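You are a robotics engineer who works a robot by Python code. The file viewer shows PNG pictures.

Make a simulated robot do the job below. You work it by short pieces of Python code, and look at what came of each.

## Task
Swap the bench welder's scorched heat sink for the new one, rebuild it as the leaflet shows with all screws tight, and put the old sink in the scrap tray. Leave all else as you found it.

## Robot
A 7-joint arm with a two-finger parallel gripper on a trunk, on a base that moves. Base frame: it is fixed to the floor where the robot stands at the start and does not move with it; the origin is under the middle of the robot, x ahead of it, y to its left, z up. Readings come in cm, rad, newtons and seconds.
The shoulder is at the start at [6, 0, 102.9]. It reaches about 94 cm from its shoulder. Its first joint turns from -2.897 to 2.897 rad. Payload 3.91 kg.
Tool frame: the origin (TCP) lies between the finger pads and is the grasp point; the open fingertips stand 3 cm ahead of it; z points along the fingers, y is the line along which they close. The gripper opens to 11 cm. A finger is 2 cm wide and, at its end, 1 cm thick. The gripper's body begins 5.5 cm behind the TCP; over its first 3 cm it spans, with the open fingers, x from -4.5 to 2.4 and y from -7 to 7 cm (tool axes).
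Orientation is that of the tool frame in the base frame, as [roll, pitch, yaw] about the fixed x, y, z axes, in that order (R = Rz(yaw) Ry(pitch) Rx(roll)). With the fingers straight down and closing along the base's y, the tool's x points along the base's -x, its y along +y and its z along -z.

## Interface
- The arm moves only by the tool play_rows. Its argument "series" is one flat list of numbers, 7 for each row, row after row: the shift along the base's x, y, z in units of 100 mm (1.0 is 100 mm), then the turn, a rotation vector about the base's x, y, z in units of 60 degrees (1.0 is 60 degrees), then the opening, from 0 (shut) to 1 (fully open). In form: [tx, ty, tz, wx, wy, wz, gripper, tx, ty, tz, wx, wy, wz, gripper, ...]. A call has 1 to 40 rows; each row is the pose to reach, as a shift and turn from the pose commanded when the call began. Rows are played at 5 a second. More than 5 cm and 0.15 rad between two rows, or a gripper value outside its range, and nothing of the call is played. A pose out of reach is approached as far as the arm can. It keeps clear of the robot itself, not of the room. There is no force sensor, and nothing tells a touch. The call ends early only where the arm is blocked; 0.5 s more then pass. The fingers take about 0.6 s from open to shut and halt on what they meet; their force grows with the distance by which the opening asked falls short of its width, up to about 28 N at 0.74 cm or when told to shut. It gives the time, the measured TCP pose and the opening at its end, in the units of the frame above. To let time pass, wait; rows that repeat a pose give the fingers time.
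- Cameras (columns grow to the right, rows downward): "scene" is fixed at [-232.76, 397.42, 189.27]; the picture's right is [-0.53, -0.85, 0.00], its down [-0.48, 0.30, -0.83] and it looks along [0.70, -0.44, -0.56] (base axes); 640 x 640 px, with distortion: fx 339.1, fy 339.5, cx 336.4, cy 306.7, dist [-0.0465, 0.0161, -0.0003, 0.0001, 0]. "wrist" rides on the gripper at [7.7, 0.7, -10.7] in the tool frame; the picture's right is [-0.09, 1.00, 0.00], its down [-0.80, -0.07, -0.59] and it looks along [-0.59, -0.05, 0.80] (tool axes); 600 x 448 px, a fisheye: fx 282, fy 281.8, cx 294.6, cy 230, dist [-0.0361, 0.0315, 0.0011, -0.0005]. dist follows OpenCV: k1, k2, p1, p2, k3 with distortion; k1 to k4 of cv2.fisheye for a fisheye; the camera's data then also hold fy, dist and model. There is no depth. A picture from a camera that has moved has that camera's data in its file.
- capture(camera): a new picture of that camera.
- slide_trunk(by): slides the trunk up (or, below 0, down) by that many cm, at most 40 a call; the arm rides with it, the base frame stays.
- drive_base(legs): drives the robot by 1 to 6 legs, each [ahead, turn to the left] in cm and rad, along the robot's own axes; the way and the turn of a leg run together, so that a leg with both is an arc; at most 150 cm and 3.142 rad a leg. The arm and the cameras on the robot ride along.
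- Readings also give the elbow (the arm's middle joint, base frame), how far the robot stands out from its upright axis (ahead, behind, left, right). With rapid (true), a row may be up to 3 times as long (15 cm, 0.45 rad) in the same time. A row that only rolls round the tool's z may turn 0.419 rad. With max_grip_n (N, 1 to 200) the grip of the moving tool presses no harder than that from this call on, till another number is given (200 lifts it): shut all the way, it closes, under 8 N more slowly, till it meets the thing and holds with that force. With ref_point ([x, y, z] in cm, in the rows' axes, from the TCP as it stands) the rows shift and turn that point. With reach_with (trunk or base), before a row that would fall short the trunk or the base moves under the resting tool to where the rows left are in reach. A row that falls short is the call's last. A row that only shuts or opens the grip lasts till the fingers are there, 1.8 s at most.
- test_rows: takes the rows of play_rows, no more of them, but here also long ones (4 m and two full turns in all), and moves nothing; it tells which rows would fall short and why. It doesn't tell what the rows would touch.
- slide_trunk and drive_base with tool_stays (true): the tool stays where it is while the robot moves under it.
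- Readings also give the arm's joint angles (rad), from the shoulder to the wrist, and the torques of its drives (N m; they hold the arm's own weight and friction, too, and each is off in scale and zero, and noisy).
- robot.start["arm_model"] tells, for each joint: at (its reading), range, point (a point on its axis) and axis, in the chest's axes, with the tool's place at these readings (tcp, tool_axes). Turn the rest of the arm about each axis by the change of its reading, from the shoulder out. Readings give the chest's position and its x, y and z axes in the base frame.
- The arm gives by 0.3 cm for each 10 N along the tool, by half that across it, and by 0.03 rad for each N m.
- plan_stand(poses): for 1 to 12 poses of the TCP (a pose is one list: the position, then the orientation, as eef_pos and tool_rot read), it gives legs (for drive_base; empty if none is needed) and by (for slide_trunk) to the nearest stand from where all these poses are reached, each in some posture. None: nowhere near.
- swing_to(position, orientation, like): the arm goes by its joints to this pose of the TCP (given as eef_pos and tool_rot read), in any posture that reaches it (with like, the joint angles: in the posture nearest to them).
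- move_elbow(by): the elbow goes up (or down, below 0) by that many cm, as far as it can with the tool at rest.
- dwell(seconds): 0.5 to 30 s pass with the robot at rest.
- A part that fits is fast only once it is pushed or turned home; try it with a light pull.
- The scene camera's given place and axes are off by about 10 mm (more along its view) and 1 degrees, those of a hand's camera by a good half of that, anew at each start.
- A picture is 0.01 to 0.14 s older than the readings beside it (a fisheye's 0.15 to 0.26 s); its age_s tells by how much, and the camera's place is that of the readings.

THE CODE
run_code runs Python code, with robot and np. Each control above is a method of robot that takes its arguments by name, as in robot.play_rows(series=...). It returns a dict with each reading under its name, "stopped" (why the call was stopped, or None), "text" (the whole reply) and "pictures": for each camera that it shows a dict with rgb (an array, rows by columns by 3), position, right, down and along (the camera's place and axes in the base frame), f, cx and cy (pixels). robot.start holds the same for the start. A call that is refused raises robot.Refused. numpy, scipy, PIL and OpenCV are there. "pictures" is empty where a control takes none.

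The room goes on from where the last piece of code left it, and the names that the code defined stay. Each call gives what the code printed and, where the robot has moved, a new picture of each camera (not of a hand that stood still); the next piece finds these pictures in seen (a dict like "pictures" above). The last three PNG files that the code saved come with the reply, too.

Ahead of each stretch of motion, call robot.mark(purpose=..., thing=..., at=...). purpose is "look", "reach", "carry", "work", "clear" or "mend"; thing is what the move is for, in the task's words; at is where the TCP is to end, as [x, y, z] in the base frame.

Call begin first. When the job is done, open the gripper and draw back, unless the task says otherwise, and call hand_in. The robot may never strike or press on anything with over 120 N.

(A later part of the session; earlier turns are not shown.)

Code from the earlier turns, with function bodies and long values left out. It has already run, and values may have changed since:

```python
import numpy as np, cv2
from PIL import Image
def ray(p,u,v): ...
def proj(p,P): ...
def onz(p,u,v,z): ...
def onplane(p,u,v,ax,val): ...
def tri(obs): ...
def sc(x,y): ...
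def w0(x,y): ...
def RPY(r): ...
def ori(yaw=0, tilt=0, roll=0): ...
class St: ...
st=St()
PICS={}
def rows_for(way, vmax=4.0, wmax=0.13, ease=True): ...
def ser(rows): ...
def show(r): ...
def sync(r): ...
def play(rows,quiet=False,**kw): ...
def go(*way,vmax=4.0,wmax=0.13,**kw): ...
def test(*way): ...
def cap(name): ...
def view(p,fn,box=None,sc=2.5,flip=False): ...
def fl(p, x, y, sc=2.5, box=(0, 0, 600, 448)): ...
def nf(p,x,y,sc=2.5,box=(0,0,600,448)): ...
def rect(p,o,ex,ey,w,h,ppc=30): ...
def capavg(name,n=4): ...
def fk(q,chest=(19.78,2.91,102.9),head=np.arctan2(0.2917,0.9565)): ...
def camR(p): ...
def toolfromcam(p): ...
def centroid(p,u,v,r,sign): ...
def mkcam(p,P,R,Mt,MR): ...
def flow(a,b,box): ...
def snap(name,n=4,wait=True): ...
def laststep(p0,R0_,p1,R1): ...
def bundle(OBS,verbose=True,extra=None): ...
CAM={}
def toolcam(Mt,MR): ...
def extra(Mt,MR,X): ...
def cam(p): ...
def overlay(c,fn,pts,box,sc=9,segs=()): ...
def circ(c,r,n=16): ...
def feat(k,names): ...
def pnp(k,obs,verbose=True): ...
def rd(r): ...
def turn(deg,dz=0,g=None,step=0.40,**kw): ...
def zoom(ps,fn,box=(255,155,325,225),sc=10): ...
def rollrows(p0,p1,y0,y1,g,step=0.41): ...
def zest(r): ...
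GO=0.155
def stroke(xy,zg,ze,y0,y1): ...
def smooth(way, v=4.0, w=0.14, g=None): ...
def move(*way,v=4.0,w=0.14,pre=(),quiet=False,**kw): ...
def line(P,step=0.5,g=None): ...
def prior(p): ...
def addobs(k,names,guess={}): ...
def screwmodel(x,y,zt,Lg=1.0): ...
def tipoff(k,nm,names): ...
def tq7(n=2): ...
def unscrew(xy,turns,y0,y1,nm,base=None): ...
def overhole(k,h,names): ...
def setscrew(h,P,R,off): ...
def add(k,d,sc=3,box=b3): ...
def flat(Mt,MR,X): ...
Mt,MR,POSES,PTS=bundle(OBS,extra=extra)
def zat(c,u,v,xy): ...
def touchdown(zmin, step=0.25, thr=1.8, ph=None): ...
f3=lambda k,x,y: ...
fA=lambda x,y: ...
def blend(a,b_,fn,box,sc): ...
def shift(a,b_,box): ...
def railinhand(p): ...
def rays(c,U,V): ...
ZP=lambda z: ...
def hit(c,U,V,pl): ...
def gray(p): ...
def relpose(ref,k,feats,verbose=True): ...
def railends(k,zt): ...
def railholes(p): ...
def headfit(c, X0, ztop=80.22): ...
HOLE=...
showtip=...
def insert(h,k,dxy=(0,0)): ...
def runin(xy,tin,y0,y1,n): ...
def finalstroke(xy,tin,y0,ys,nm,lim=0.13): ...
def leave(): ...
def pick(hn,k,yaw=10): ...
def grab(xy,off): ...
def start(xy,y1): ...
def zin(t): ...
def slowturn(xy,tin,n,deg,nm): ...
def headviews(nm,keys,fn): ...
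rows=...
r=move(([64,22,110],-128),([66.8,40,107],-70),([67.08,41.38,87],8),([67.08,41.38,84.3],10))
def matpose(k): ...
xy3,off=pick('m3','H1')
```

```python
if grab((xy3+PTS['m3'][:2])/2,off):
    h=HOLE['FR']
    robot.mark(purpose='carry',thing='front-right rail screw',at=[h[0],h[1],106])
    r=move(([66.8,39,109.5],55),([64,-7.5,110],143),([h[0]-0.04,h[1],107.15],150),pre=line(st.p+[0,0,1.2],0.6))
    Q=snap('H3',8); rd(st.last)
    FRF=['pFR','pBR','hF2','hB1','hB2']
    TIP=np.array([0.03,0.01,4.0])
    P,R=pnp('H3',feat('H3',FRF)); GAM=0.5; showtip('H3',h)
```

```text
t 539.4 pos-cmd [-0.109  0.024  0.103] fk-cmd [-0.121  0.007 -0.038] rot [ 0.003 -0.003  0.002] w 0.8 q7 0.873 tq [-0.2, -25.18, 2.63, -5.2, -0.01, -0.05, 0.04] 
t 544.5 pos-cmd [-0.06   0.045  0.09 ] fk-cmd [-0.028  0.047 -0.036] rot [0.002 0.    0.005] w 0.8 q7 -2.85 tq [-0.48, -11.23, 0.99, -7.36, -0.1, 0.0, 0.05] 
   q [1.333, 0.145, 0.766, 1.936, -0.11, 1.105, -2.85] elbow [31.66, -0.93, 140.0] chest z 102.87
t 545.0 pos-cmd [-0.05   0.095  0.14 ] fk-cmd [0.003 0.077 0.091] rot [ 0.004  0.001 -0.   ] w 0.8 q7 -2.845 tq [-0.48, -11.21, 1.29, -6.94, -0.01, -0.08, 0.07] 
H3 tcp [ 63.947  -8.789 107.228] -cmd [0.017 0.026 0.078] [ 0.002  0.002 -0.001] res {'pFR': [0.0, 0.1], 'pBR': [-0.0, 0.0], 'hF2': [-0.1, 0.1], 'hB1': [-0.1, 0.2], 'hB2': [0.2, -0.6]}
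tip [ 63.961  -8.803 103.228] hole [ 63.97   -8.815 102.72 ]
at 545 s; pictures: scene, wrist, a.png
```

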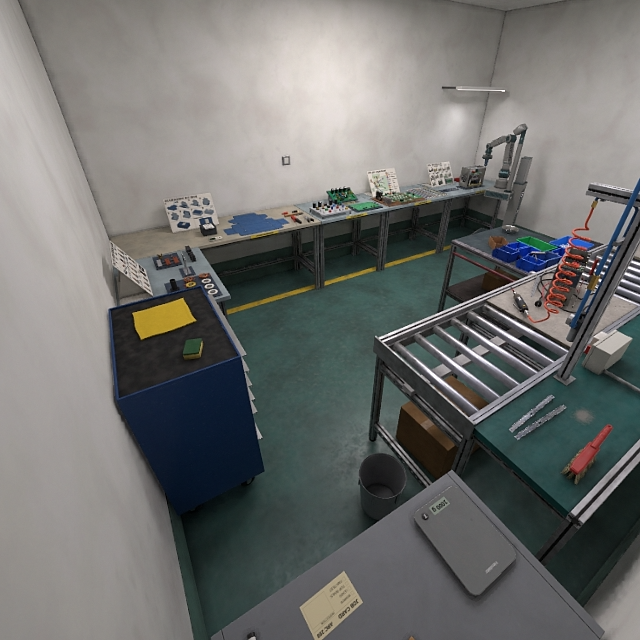

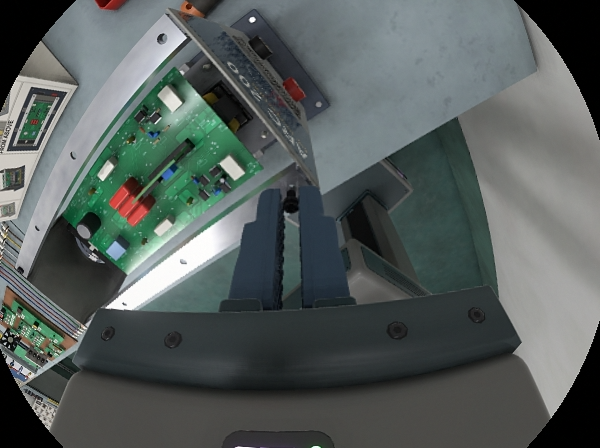

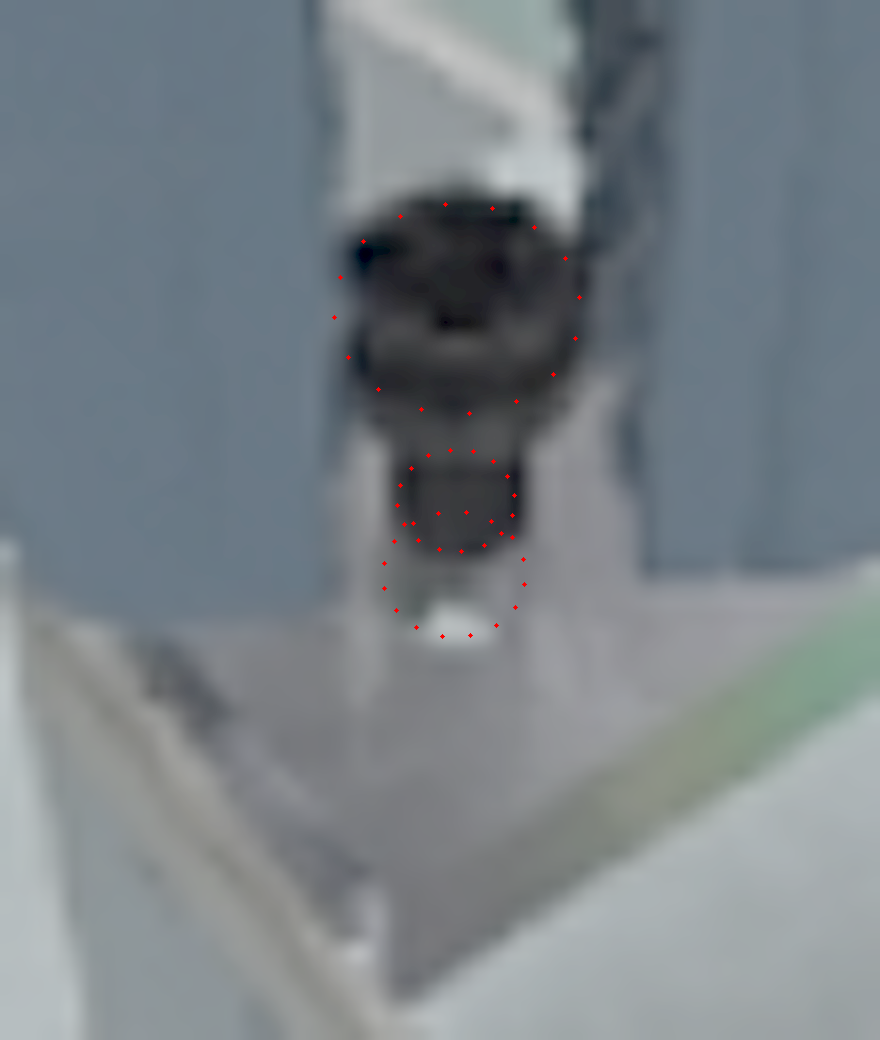

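```python
robot.mark(purpose='carry',thing='front-right rail screw',at=[63.95,-8.83,106.0])
ok,z0=insert(h,'H3'); print(ok,z0)
snap('H4'); pnp('H4',feat('H4',FRF)); showtip('H4',h)
```

```text
t 546.0 pos-cmd [-0.099 -0.023  0.178] fk-cmd [-0.016  0.08   0.041] rot [ 0.004  0.001 -0.   ] w 0.8 q7 -2.836 tq [-0.7, -10.85, 0.86, -6.8, -0.14, -0.08, 0.09] 
z0 106.64225568321397 dtq [-0.22  0.36 -0.43  0.14 -0.13  0.    0.02]
t 546.6 pos-cmd [-0.129 -0.043  0.268] fk-cmd [0.03  0.016 0.178] rot [ 0.    -0.003 -0.001] w 0.8 q7 -2.833 tq [-0.41, -9.87, 0.89, -5.5, -0.1, 0.2, 0.05] 
dtq [ 0.07  1.34 -0.4   1.44 -0.09  0.28 -0.02]
True 106.64225568321397
H4 tcp [ 64.     -8.854 106.108] -cmd [ 0.06  -0.027  0.185] [ 0.002 -0.    -0.001] res {'pFR': [0.1, 0.1], 'pBR': [-0.0, 0.1], 'hF2': [-0.0, -0.1], 'hB1': [-0.2, 0.3], 'hB2': [0.1, -0.2]}
tip [ 64.021  -8.871 102.108] hole [ 63.97   -8.815 102.72 ]
at 547 s; pictures: scene, wrist, a.png
```

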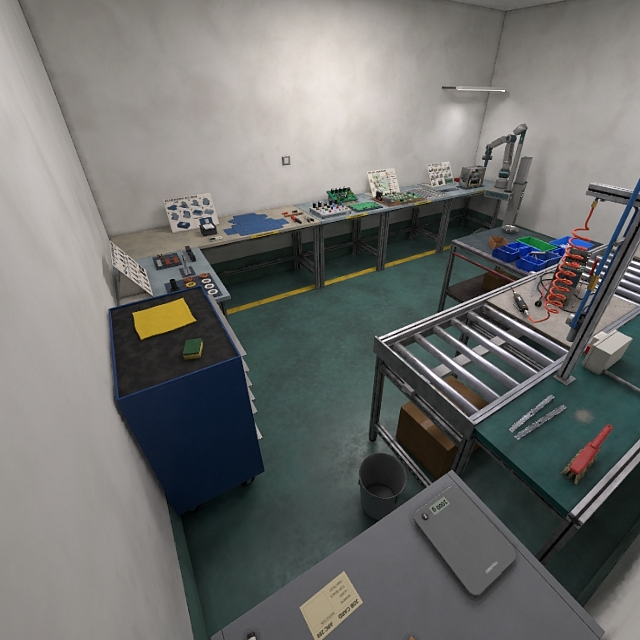

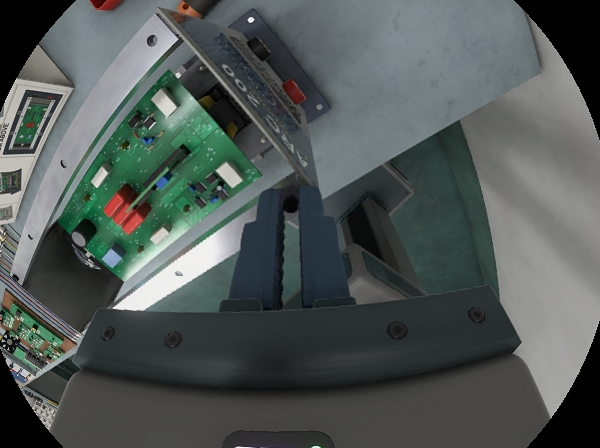

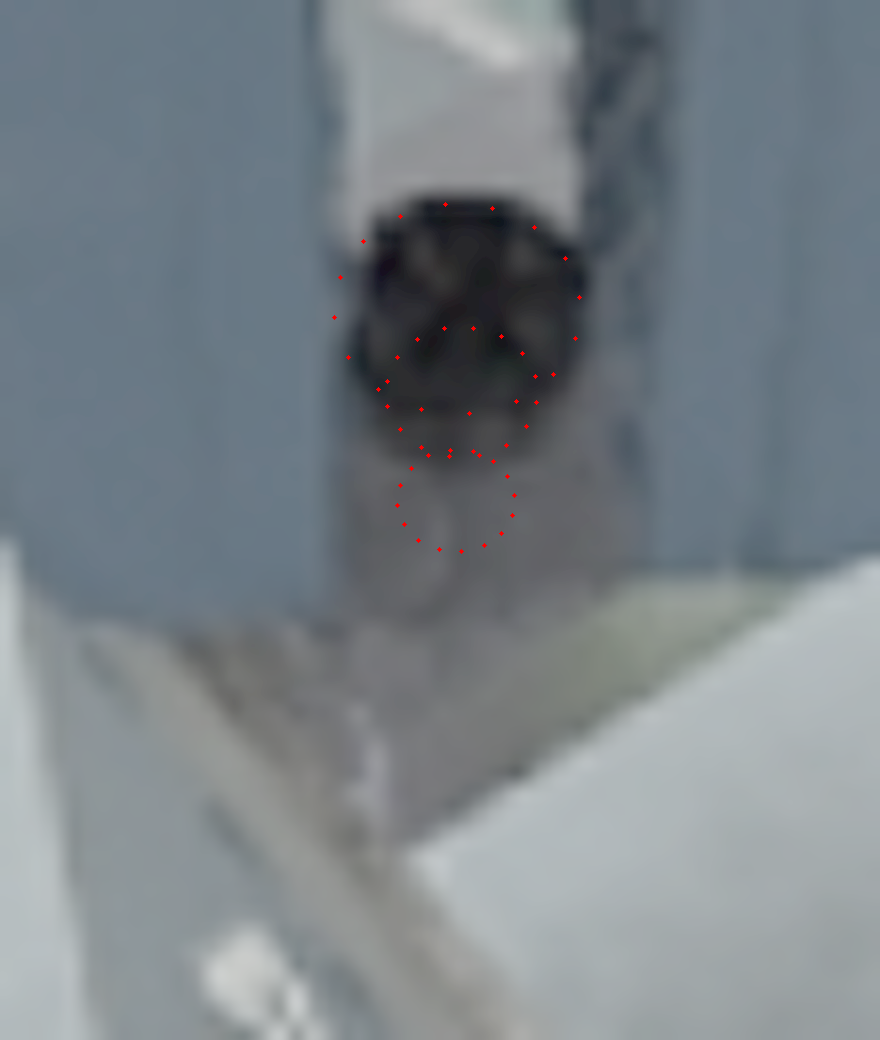

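```python
robot.mark(purpose='work',thing='front-right rail screw',at=[63.96,-8.83,105.8])
xy=(63.955,-8.825)
tin,held=start(xy,-195); print(tin,held)
```

```text
t 552.1 pos-cmd [-0.015 -0.045  0.298] fk-cmd [ 0.04  -0.01   0.236] rot [-0.001  0.002  0.001] w 0.8 q7 3.012 tq [0.1, -10.81, 0.24, -5.37, 0.13, -0.17, 0.08] 
t 552.7 pos-cmd [-0.015 -0.045 -0.032] fk-cmd [-0.049  0.087 -0.092] rot [-0.001  0.002 -0.   ] w 0.8 q7 3.016 tq [-0.94, -14.76, 0.12, -6.64, 0.05, 0.29, 0.09] 
pull [-1.04 -3.95 -0.12 -1.27 -0.08  0.46  0.01]
0.9583333333333334 True
at 553 s; pictures: scene, wrist
```

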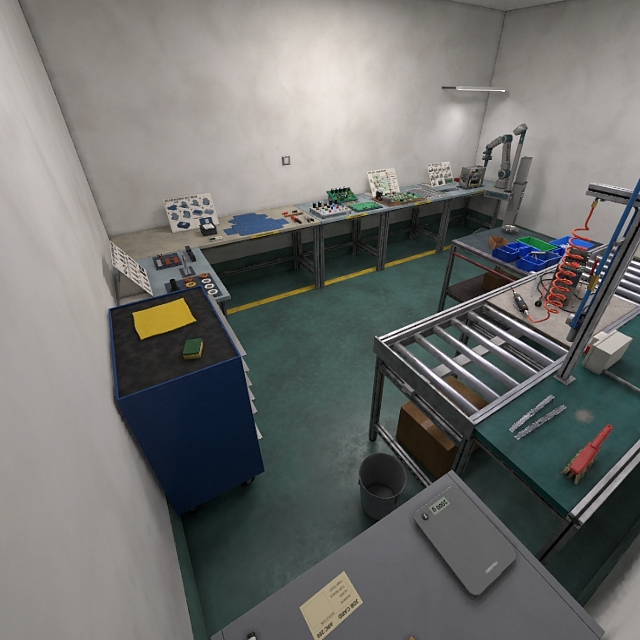

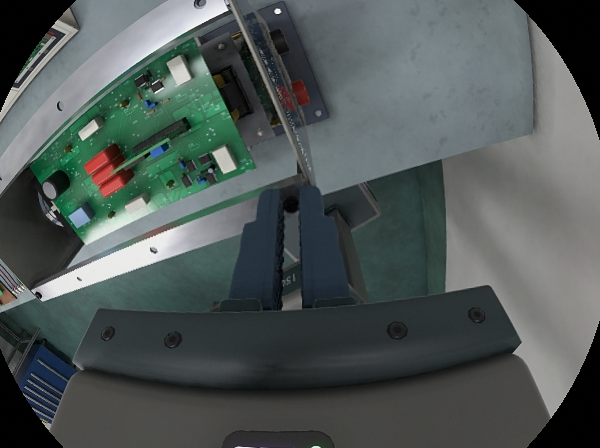

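```python
xy=(63.97,-8.83)
tin=runin(xy,tin,152,-196,4); print(tin)
p=snap('H5'); view(p,'a.png',(255,160,330,235),12)
```

```text
t 560.6 pos-cmd [ 0.    -0.04   0.144] fk-cmd [-0.007  0.02   0.075] rot [-0.006 -0.003 -0.002] w 0.75 q7 3.026 tq [-0.51, -13.27, -0.04, -5.92, 0.03, 0.38, 0.07] 
t 569.0 pos-cmd [-0.06   0.08  -0.029] fk-cmd [-0.038  0.057 -0.013] rot [-0.001  0.005 -0.002] w 0.81 q7 3.011 tq [-0.28, -13.54, -0.17, -8.1, 0.12, -0.01, 0.0] 
t 577.2 pos-cmd [-0.17   0.07   0.259] fk-cmd [-0.039  0.012  0.118] rot [0.001 0.006 0.   ] w 0.8 q7 3.004 tq [0.03, -10.85, 0.09, -5.78, 0.01, -0.17, 0.01] 
!! clock: 584.7
eef_pos: [65.16, -8.51, 105.87]
tool_rot: [-3.123, -0.033, -0.269]
gripper_width: 0.0
joint angles: [0.129, 0.141, -0.55, 1.955, 0.113, 1.035, 2.974]
joint torques: [7.06, -15.12, -6.08, 1.66, -4.09, 4.85, 0.1]
elbow: [34.49, 4.04, 140.12]
joints allow a turn about the tool's z of: [0.0, -6.109]
trunk travel left (down, up): [-47.4, 13.6]
robot x, y, heading: [19.68, 2.94, 0.289]
stands out: [48.5, 25.0, 25.8, 31.3]
chest position: [19.97, 2.98, 102.86]
chest axes: [[0.9567, 0.2911, -0.0036], [-0.2911, 0.9567, 0.0002], [0.0035, 0.0008, 1.0]]
t 584.7 pos-cmd [0. 0. 0.] fk-cmd [-0.3   -0.079  0.068] rot [0. 0. 0.] w 0.0 q7 2.974 tq [7.06, -15.12, -6.08, 1.66, -4.09, 4.85, 0.1] 
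4.825
at 586 s; pictures: scene, wrist, a.png
```

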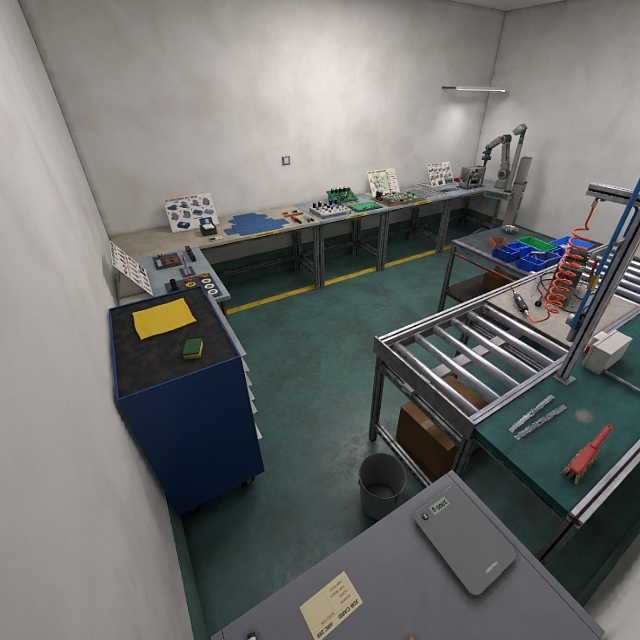

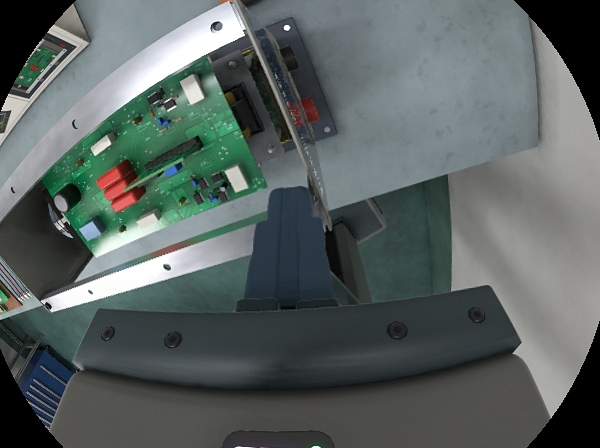

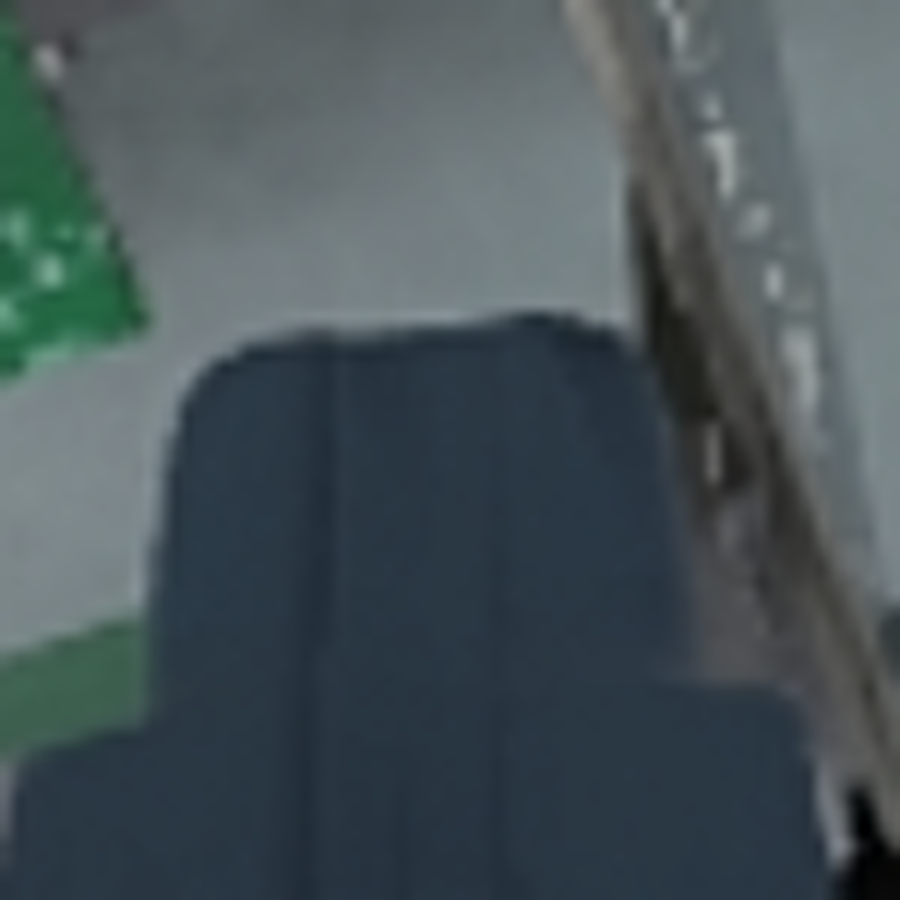

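```python
print(st.last['text']); print(st.p, st.yaw, st.g, st.R.as_euler('xyz'))
print(ori(-196).as_euler('xyz'))
print({k:v for k,v in PTS.items()})
```

```text
clock: 585.6
eef_pos: [65.17, -8.54, 105.87]
tool_rot: [-3.127, -0.037, -0.267]
gripper_width: 0.0
joint angles: [0.126, 0.14, -0.55, 1.957, 0.106, 1.028, 2.981]
joint torques: [6.03, -13.97, -4.98, 2.64, -3.42, 5.28, 0.08]
elbow: [34.08, 4.13, 140.15]
trunk travel left (down, up): [-47.4, 13.6]
robot x, y, heading: [19.67, 2.94, 0.29]
stands out: [48.5, 25.0, 25.8, 31.3]
chest position: [19.96, 2.93, 102.86]
chest axes: [[0.9565, 0.2916, -0.0035], [-0.2916, 0.9565, 0.0007], [0.0035, 0.0004, 1.0]]
[ 65.16  -8.51 105.87] -196 0.0 [-3.123 -0.033 -0.269]
[ 3.142  0.    -0.279]
{'sBL': array([ 74.715,  20.665, 102.842]), 'sFL': array([ 63.754,  20.584, 102.831]), 'sBR': array([ 74.933,  -8.714, 102.846]), 'sFR': array([ 63.962,  -8.809, 102.834]), 'hB1': array([ 74.781,  10.983, 102.7  ]), 'hB2': array([ 74.855,   0.993, 102.69 ]), 'hF1': array([ 63.798,  10.911, 102.694]), 'hF2': array([ 63.869,   0.929, 102.681]), 'pFL': array([61.912, 23.701, 78.932]), 'pBL': array([76.465, 23.79 , 78.931]), 'pFR': array([ 62.204, -11.875,  78.926]), 'm1': array([67.126, 33.374, 79.235]), 'm2': array([67.091, 37.367, 79.234]), 'm3': array([67.073, 41.35 , 79.222]), 'm4': array([67.033, 45.334, 79.238]), 'cap': array([71.307, 12.967, 97.737]), 'pM1': array([72.694, 59.132, 78.748]), 'pM2': array([66.107, 59.103, 78.71 ]), 'nL': array([55.301,  3.87 , 85.373]), 'nR': array([54.841, -4.147, 85.265]), 'l9': array([98.18 , 30.794, 93.389]), 'l10': array([98.328, 22.404, 93.399]), 'lc': array([89.707, 14.392, 78.254]), 'lr': array([91.898, 23.172, 82.221]), 'ls': array([91.265, 16.921, 81.185]), 'l8': array([98.02 , 38.882, 93.541]),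 'l3': array([102.448,  38.868, 101.108]), 'bBL': array([74.822, 16.628, 95.49 ]), 'bBR': array([75.035, -5.694, 95.467]), 'pBR': array([ 76.753, -11.789,  78.944]), 'bFR': array([63.838, -5.735, 95.479]), 'bFL': array([63.657, 16.578, 95.482])}
at 586 s; pictures: none, as the robot has not moved
```

```python
st.p=np.array([63.97,-8.83,zin(4.825)]); st.R=ori(-196); st.yaw=-196
robot.mark(purpose='mend',thing='front-right rail screw',at=[65.1,-8.55,106.0])
a=np.array([64.6,-8.67,105.85]); b=np.array([65.1,-8.55,105.95])
r=play([(a,st.R,0.),(b,st.R,0.),(b,st.R,GO)],quiet=True); rd(r)
p=snap('H6'); rd(st.last); pnp('H6',feat('H6',FRF))
overlay(CAM['H6'],'a.png',[circ([63.962,-8.809,102.95],0.39),circ([63.962,-8.809,102.72],0.39)],(255,170,330,245),12)
view(p,'b.png',(255,170,330,245),12)
```

```text
t 586.9 pos-cmd [-0.13 -0.04  0.05] fk-cmd [ 0.018 -0.017  0.043] rot [-0.005  0.002  0.001] w 1.72 q7 3.005 tq [-1.84, -12.48, 0.4, -7.1, 0.41, 0.08, 0.1] 
t 587.4 pos-cmd [-0.1  -0.02  0.05] fk-cmd [-0.026 -0.017  0.044] rot [-0.007  0.004  0.001] w 1.73 q7 3.007 tq [-1.69, -12.88, 0.76, -7.13, 0.61, 0.07, 0.09] 
H6 tcp [ 65.097  -8.661 105.924] -cmd [-0.003 -0.111 -0.026] [-0.004  0.004 -0.001] res {'pFR': [-0.1, -0.0], 'pBR': [-0.0, 0.1], 'hF2': [-0.1, 0.3], 'hB2': [0.2, -0.3]}
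at 587 s; pictures: scene, wrist, a.png, b.png
```

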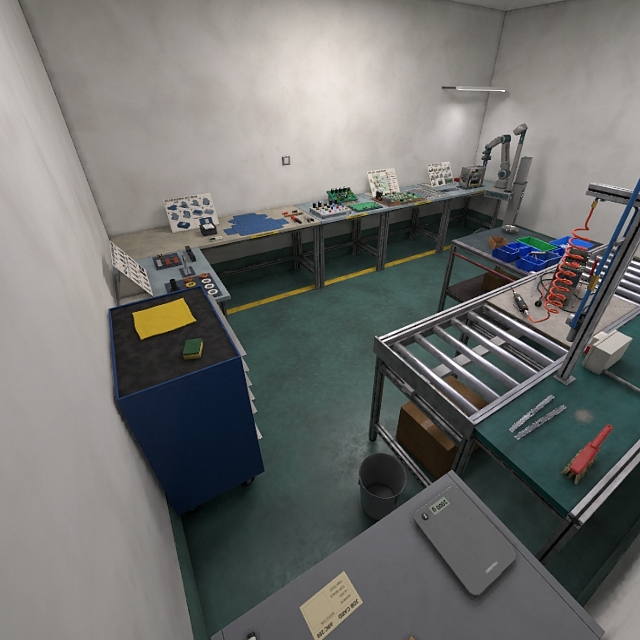

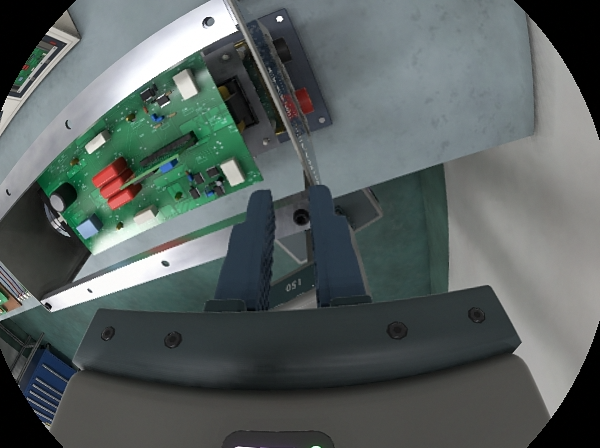

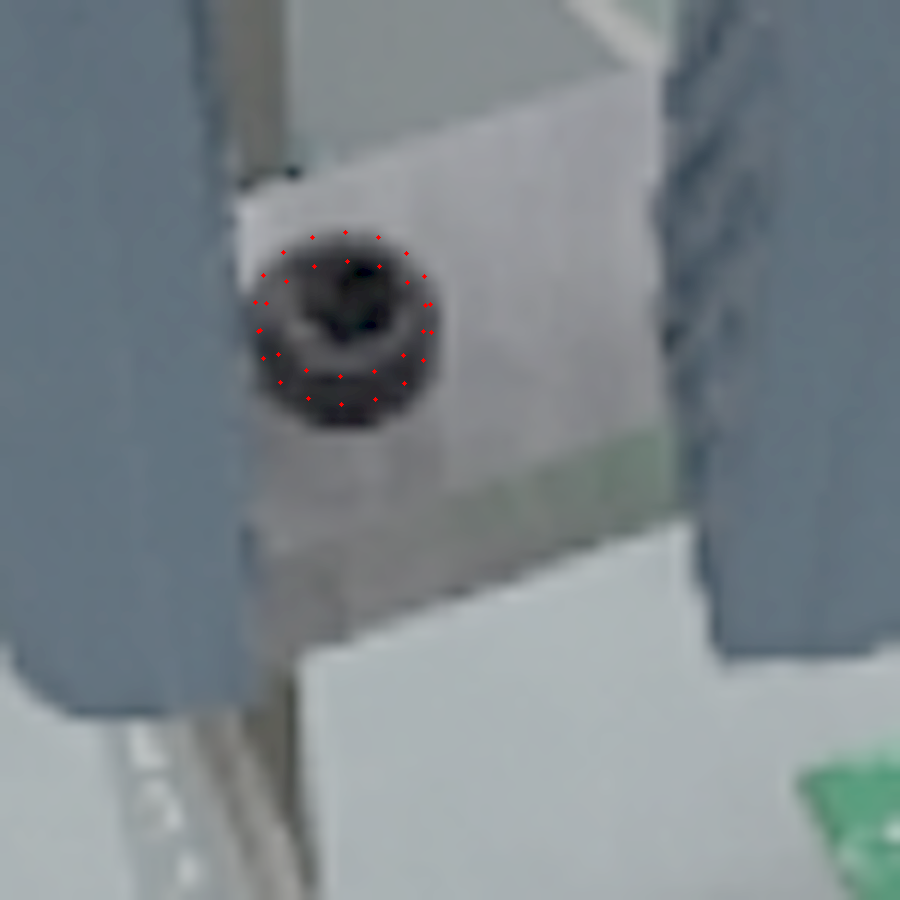

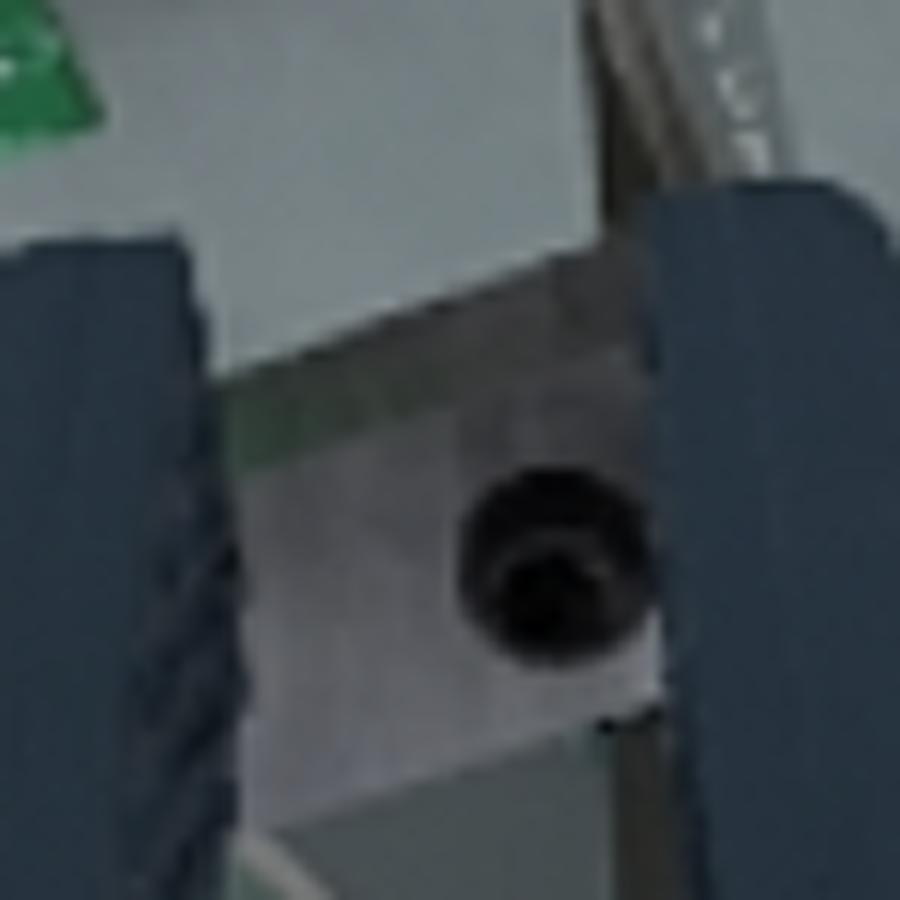

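```python
for k,p in PICS.items():
    try:
        print(k,np.round(p['cp'],2),round(np.degrees((p['cR']*ori(0).inv()).as_rotvec()[2])),'CAM' if k in CAM else '', end=' | ')
    except Exception as e: print(k,'?',end=' | ')
print()
```

```text
A ? | B ? | C [88. 39. 98.] 0 CAM | D [ 67.  14. 118.] 0 CAM | E [ 71.   17.5 114.5] -50 CAM | F [ 73.5  20.  112. ] -100 CAM | G [ 74.   20.6 110. ] -150 CAM | G2 [ 74.   20.6 110. ] -150 CAM | H [ 74.69  20.64 106.4 ] -150 CAM | I [ 74.73  20.68 105.68] -150  | J [ 74.73  20.68 105.68] -105 CAM | K [ 74.73  20.68 105.83] 165  | K2 [ 74.74  20.67 106.12] -170  | K3 [ 74.74  20.67 106.2 ] -170 CAM | K4 [ 74.74  20.67 106.26] -170  | K5 [ 74.74  20.67 106.33] -170  | K6 [ 74.74  20.67 106.4 ] -170  | L [67.2  33.25 86.  ] 10 CAM | M [67.13 33.45 83.6 ] 10 CAM | N [67.14 33.42 82.85] 10  | O [67.14 33.42 84.6 ] 10 CAM | Q [ 63.8   20.62 106.4 ] -170 CAM | Q0 [ 63.77  20.62 106.33] -165  | Q1 [ 63.77  20.62 106.4 ] -165  | M2 [67.14 37.42 83.9 ] 10 CAM | M3 [67.14 37.44 82.85] 10 CAM | M4 [67.02 37.37 83.1 ] 10 CAM | R [ 63.9   -8.66 106.5 ] 175 CAM | R2 [ 63.97  -8.84 105.9 ] 155 CAM | R30 [ 63.97  -8.84 106.41] 152  | M5 [67.07 41.39 83.7 ] 10 CAM | S [ 74.9  -8.8 106.5] 170 CAM | S30 [ 74.92  -8.77 106.41] 158  | M6 [67.1  45.42 83.8 ] 10 CAM | T [ 63.87   5.9  109.  ] -90 CAM | T1 [ 63.86   5.89 104.95] -90 CAM | U [55.5  42.   81.25] -90  | T2 [ 74.82   5.98 104.95] -90 CAM | T3 [ 74.82   5.98 104.95] -90 CAM | U2 [60.7  42.5  81.05] -90  | V [ 69.34   5.9  104.  ] -90 CAM | V1 [69.32  5.6  98.85] -90 CAM | V2 [69.32  5.6  99.25] -90 CAM | V3 [ 69.32   5.6  100.7 ] -90 CAM | W [ 68.  -30.5  81.7] -90  | X [ 65.6   5.5 105. ] -90 CAM | X1 [65.72  5.42 96.55] -90  | X2 [65.72  5.42 98.05] -90  | Y [95.  -7.3 90.7] -97  | Z [55.33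 -0.2  91.05] -93 CAM | Z1 [55.29 -0.2  86.  ] -94  | Z2 [65.72  5.46 98.05] -90  | Z3 [65.72  5.46 96.2 ] -90  | B1 [ 68.   -30.5   83.55] -90  | B2 [ 68.   -30.5   81.95] -90  | B3 [ 69.32   5.6  100.7 ] -90  | B4 [69.32  5.6  99.42] -90  | C1 [ 67.5  18.  110. ] -90 CAM | C2 [60.7  42.5  81.25] -90  | C3 [ 74.8    6.07 106.3 ] -90 CAM | C4 [ 74.75   6.06 104.9 ] -90 CAM | D2 [55.5  42.   81.17] -90  | D3 [ 63.83   5.95 106.3 ] -90 CAM | D4 [ 63.72   6.02 104.93] -89 CAM | E1 [ 66.   16.  109.5] -90  | F1 [67.13 33.35 84.3 ] 0 CAM | F2 [67.14 33.41 82.62] 22  | F3 [ 74.74  20.66 107.2 ] -175 CAM | F4 [ 74.64  20.62 105.88] -175 CAM | F5 [ 74.72  20.66 106.1 ] -165  | F60 [ 74.72  20.66 105.79] -100  | F61 [ 74.72  20.66 105.78] -165  | F70 [ 74.72  20.66 105.77] 130  | F71 [ 74.72  20.66 105.76] 70  | F72 [ 74.72  20.66 105.75] 10  | F73 [ 74.72  20.66 105.74] -50  | F74 [ 74.72  20.66 105.74] -110  | F75 [ 74.72  20.66 105.74] -165  | F8 [ 74.72  20.66 106.94] -165  | G1 [67.1 37.4 84.3] 10 CAM | G3 [ 63.74  20.58 107.15] -175 CAM | G4 [ 63.61  20.61 105.9 ] -175 CAM | G50 [ 63.76  20.59 105.8 ] 113  | G51 [ 63.76  20.59 105.79] 83  | G52 [ 63.76  20.59 105.78] 53  | G53 [ 63.76  20.59 105.78] 23  | G54 [ 63.76  20.59 105.77] -7  | G55 [ 63.76  20.59 105.77] -37  | G56 [ 63.76  20.59 105.77] -67  | G6 [ 63.76  20.59 105.77] -135  | G7 [ 63.76  20.59 106.57] -135  | H1 [67.08 41.38 84.3 ] 10 CAM | H3 [ 63.93  -8.82 107.15] 150 CAM | H4 [ 63.94  -8.83 105.92] 150 CAM | H5 [ 65.16  -8.51 105.87] 165  | H6 [ 65.1   -8.55 105.95] 164 CAM | 
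at 587 s; pictures: none, as the robot has not moved
```

```python
def cylfit(c,X0,verbose=True):
    # render-fit: dark cylinder silhouette on a smooth background; free: x,y,top z,r
    g=gray(c).astype(float);u,v=proj(c,X0+[0,0,0.15])[0];u0,v0=int(round(u))-13,int(round(v))-13;N=27;S=8
    patch=g[v0:v0+N,u0:u0+N];yy,xx=np.mgrid[:N,:N]
    def sil(x):
        q=np.concatenate([proj(c,circ([x[0],x[1],x[2]],x[3],48)),proj(c,circ([x[0],x[1],102.72],x[3],48))])
        h=cv2.convexHull(q.astype(np.float32))[:,0]-[u0,v0]
        e=np.roll(h,-1,0)-h;n=np.c_[e[:,1],-e[:,0]];n/=np.linalg.norm(n,axis=1)[:,None]+1e-9
        if ((h.mean(0)-h)*n).sum(1).mean()>0:n=-n
        return (((np.c_[xx.ravel(),yy.ravel()][:,None,:]-h[None])*n[None]).sum(2)).max(1).reshape(N,N)
    return patch,sil
tiles=[]
for k in ['R','H6']:
    c=CAM[k];X=HOLE['FR']
    t=rect(c,[X[0]+1.0,X[1]+1.0,X[2]],[0,-1,0],[-1,0,0],2.0,2.0,300).astype(float)
    t=(255*np.clip(t/np.percentile(t,97),0,1)**0.6).astype(np.uint8).copy()
    for i in range(0,600,30): cv2.line(t,(0,i),(12 if i%150 else 30,i),(255,0,0),1)
    d=X-c['position'];print(k,d,np.degrees(np.arccos(-d[2]/np.linalg.norm(d))))
    tiles.append(t)
    gg=rect(c,[X[0]+1.0,X[1]+1.0,X[2]],[0,-1,0],[-1,0,0],2.0,2.0,300).astype(float).mean(2)
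    print(np.round(gg[::15,285:315].mean(1)).astype(int))
Image.fromarray(np.concatenate(tiles,1)).save('a.png')
```

```text
R [ -7.27    1.285 -13.367] 28.91252026965839
[73 74 76 77 77 77 77 79 81 80 74 41 21 19 22 24 24 23 18  9  4  1  1  2
  2  2  2  1  1  2 12 32 61 85 93 93 93 92 82 54]
H6 [ -8.082   2.607 -12.691] 33.78905387256974
[ 58  59  58  56  55  54  55  56  59  53  28  12   8   7   8  11  22  28
  21   9   3   3   4   6   9  11  12  11  12  19  35  63  91  99  98 100
 102  98  75  42]
at 587 s; pictures: a.png
```

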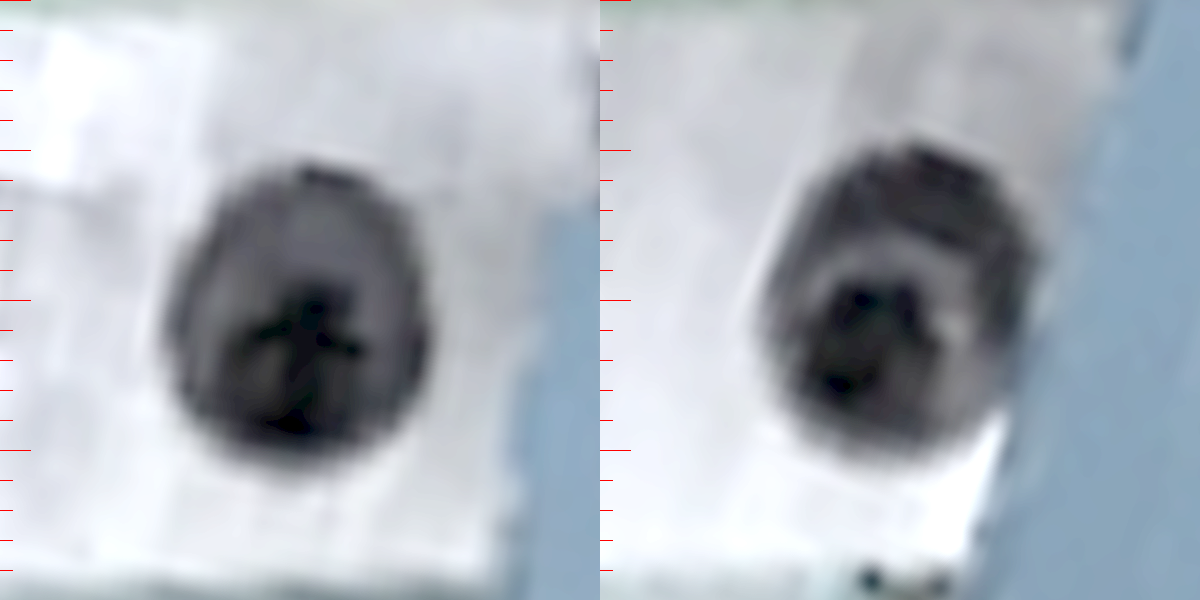

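```python
robot.mark(purpose='mend',thing='front-right rail screw',at=[63.97,-8.82,105.85])
xy=(63.97,-8.82)
ys=np.linspace(-196,152,17)[1:]
p0=st.p.copy();rows=[(p0+[0,0,0.5],st.R,GO)]
for i,y in enumerate(ys):
    f=min(1,(i+1)/4);z=106.45 if i<8 else 106.45-(106.45-105.85)*min(1,(i-7)/7)
    rows.append((np.array([p0[0]+(xy[0]-p0[0])*f,p0[1]+(xy[1]-p0[1])*f,z]),ori(y),GO))
r=play(rows,quiet=True);st.yaw=152;rd(r)
p=snap('H7'); rd(st.last); pnp('H7',feat('H7',FRF))
overlay(CAM['H7'],'a.png',[circ([63.962,-8.809,102.95],0.39),circ([63.962,-8.809,102.72],0.39)],(255,170,330,245),12)
```

```text
Traceback (most recent call last):
  File "code96", line 8, in <module>
    r=play(rows,quiet=True);st.yaw=152;rd(r)
  File "code3", line 38, in play
    r=robot.play_rows(series=ser(ch),**kw); st.last=r
Refused: row 2 steps farther than a row can; nothing moved
at 587 s; pictures: scene, wrist
```

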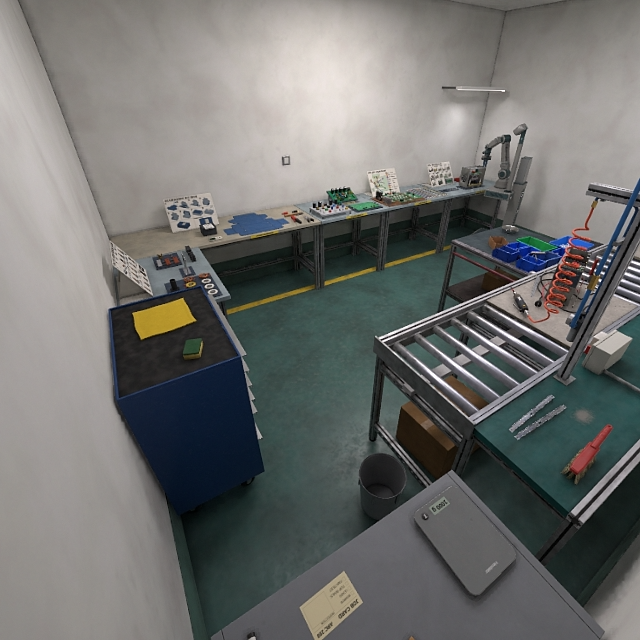

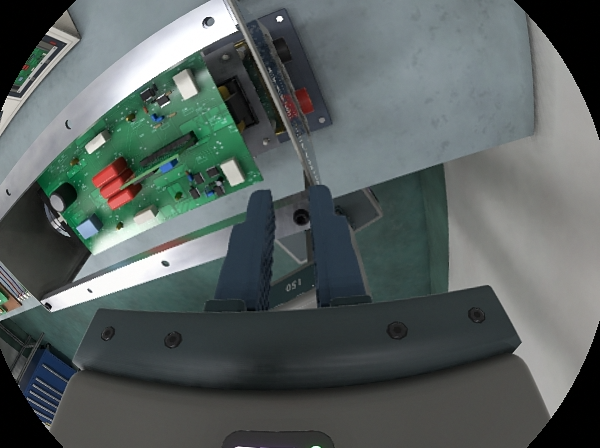

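```python
p0=st.p.copy();pc=np.array([*xy,106.3])
rows=[(p0+[0,0,0.45],ori(-190),GO),(np.array([*(p0[:2]+np.array(xy))/2,106.4]),ori(-182),GO),(pc,ori(-174),GO)]+rollrows(pc,[*xy,105.85],-174,152,GO)
r=play(rows,quiet=True);st.yaw=152;rd(r)
p=snap('H7'); rd(st.last); pnp('H7',feat('H7',FRF))
overlay(CAM['H7'],'a.png',[circ([63.962,-8.809,102.95],0.39),circ([63.962,-8.809,102.72],0.39)],(255,170,330,245),12)
```

```text
t 591.3 pos-cmd [-0.02  0.05  0.15] fk-cmd [0.019 0.111 0.084] rot [-0.004  0.005  0.003] w 1.7 q7 -3.0 tq [0.17, -13.48, 0.2, -7.39, -0.02, -0.03, 0.07] 
t 591.8 pos-cmd [-0.02  0.04  0.15] fk-cmd [-0.008  0.036  0.085] rot [-0.003  0.006 -0.   ] w 1.7 q7 -2.997 tq [-0.3, -14.04, 0.21, -6.8, -0.02, -0.09, 0.05] 
H7 tcp [ 64.     -8.806 105.865] -cmd [0.03  0.014 0.015] [-0.001  0.005 -0.001] res {'pFR': [-0.1, 0.1], 'pBR': [0.0, 0.0], 'hF2': [-0.1, -0.1], 'hB1': [-0.1, 0.4], 'hB2': [0.2, -0.2]}
at 592 s; pictures: scene, wrist, a.png
```

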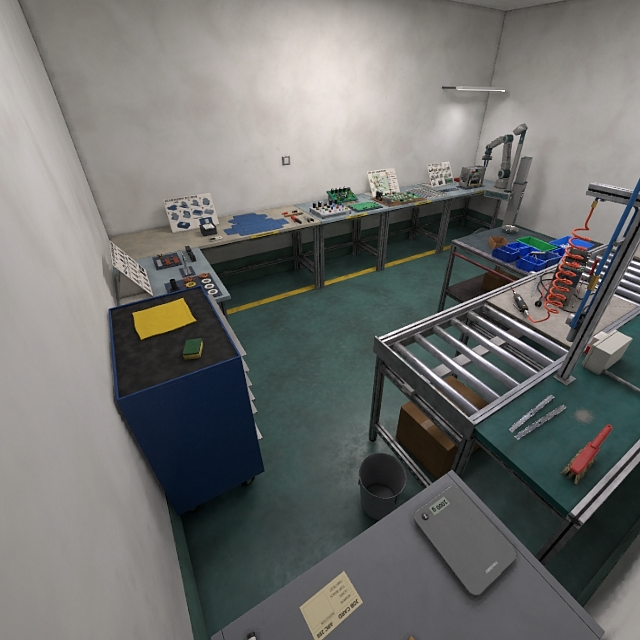

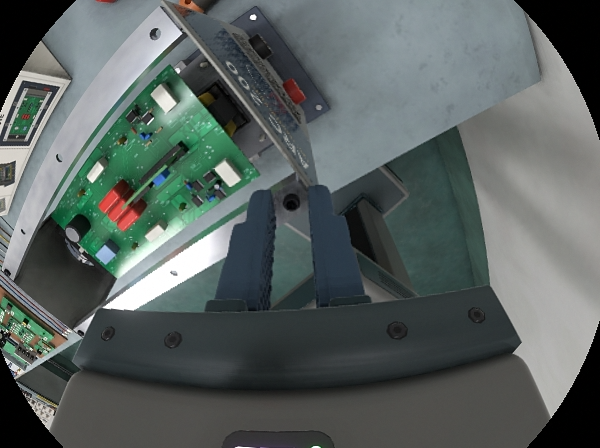

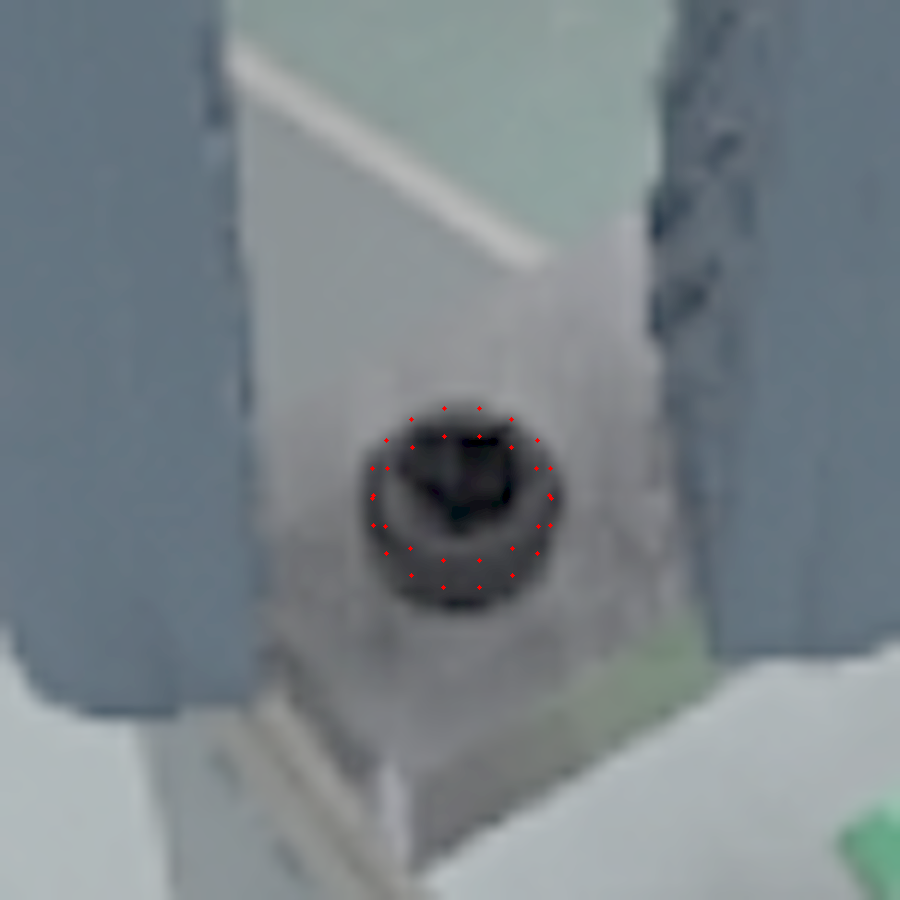

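```python
def tile(k,X,sc=14,N=16):
    p=PICS[k];c=CAM[k] if k in CAM else cam(p)
    u,v=proj(c,X)[0];u,v=int(round(u)),int(round(v))
    t=cv2.resize(p['rgb'][v-N:v+N,u-N:u+N],None,fx=sc,fy=sc,interpolation=cv2.INTER_CUBIC)[::-1,::-1].astype(float)
    t=(255*np.clip(t/np.percentile(t,90),0,1)**0.6).astype(np.uint8).copy()
    cv2.putText(t,k,(2,18),0,0.7,(255,0,0),2);return t
z=np.array([0,0,0.15])
r1=[tile('R',HOLE['FR']+z),tile('H6',HOLE['FR']+z),tile('H7',HOLE['FR']+z),tile('S',HOLE['BR']+z)]
r2=[tile('Q',HOLE['FL']+z),tile('G7',HOLE['FL']+z),tile('H',HOLE['BL']+z),tile('F8',HOLE['BL']+z)]
Image.fromarray(np.concatenate([np.concatenate(r1,1),np.concatenate(r2,1)],0)).save('a.png')
```

```text
at 592 s; pictures: a.png
```

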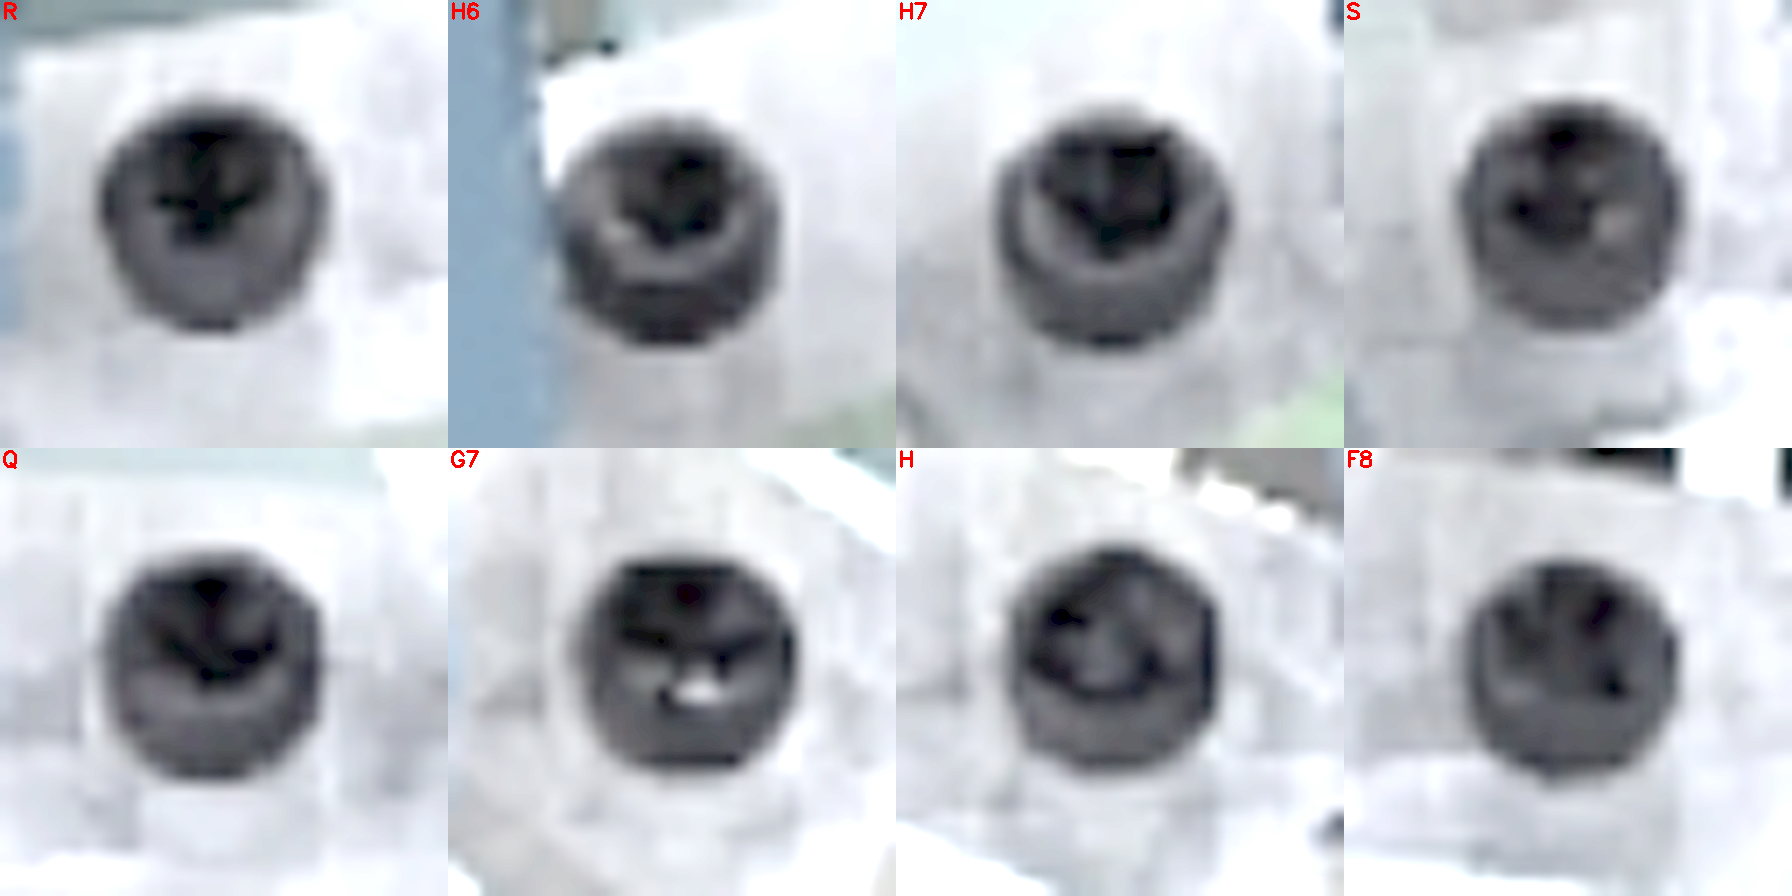

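```python
robot.mark(purpose='work',thing='front-right rail screw',at=[63.96,-8.82,105.76])
xy=(63.955,-8.82)
pg=np.array([*xy,105.76])
r=play([(pg,st.R,GO),(pg,st.R,0.)],quiet=True); rd(r)
ps=[snap('H8')]; pnp('H8',feat('H8',FRF))
def qturn(deg,z,nm):
    y0=st.yaw
    r=play(rollrows(st.p,[*xy,z],y0,y0-deg,0.0,step=0.35),quiet=True);st.yaw=y0-deg
    p=snap(nm);L=st.last;rd(L);off=zest(L)-st.p;print('   off',off,'t7',r['joint torques'][6],L['joint torques'][6])
    return p,np.hypot(*off[:2]),L['gripper_width']
for i in range(2):
    p,o,w=qturn(90,105.75,'H9%d'%i);ps.append(p)
    if o>0.2 or w<0.72: break
zoom(ps,'a.png',(270,180,312,222),12)
```

```text
t 592.4 pos-cmd [-0.015  0.02   0.23 ] fk-cmd [-0.019  0.044  0.11 ] rot [-0.004  0.004 -0.   ] w 0.77 q7 -2.995 tq [-0.38, -12.6, 0.56, -6.53, 0.05, -0.03, 0.07] 
H8 tcp [ 63.992  -8.82  105.863] -cmd [ 0.037 -0.     0.103] [-0.002  0.005 -0.002] res {'pFR': [0.0, 0.2], 'pBR': [-0.0, -0.0], 'hF2': [-0.0, -0.0], 'hB1': [-0.1, 0.3], 'hB2': [0.1, -0.3]}
t 595.1 pos-cmd [0.045 0.04  0.21 ] fk-cmd [0.04  0.068 0.1  ] rot [ 0.006 -0.005 -0.003] w 0.77 q7 -1.45 tq [0.3, -12.62, -0.42, -4.54, -0.52, 0.48, 0.09] 
   off [0.041 0.061 0.128] t7 0.09 0.09
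t 597.2 pos-cmd [-0.015  0.01   0.21 ] fk-cmd [0.031 0.052 0.112] rot [ 0.001 -0.    -0.003] w 0.77 q7 0.108 tq [-0.39, -11.93, 0.26, -5.62, 0.16, 0.0, 0.07] 
   off [0.019 0.041 0.136] t7 0.04 0.07
at 597 s; pictures: scene, wrist, a.png
```

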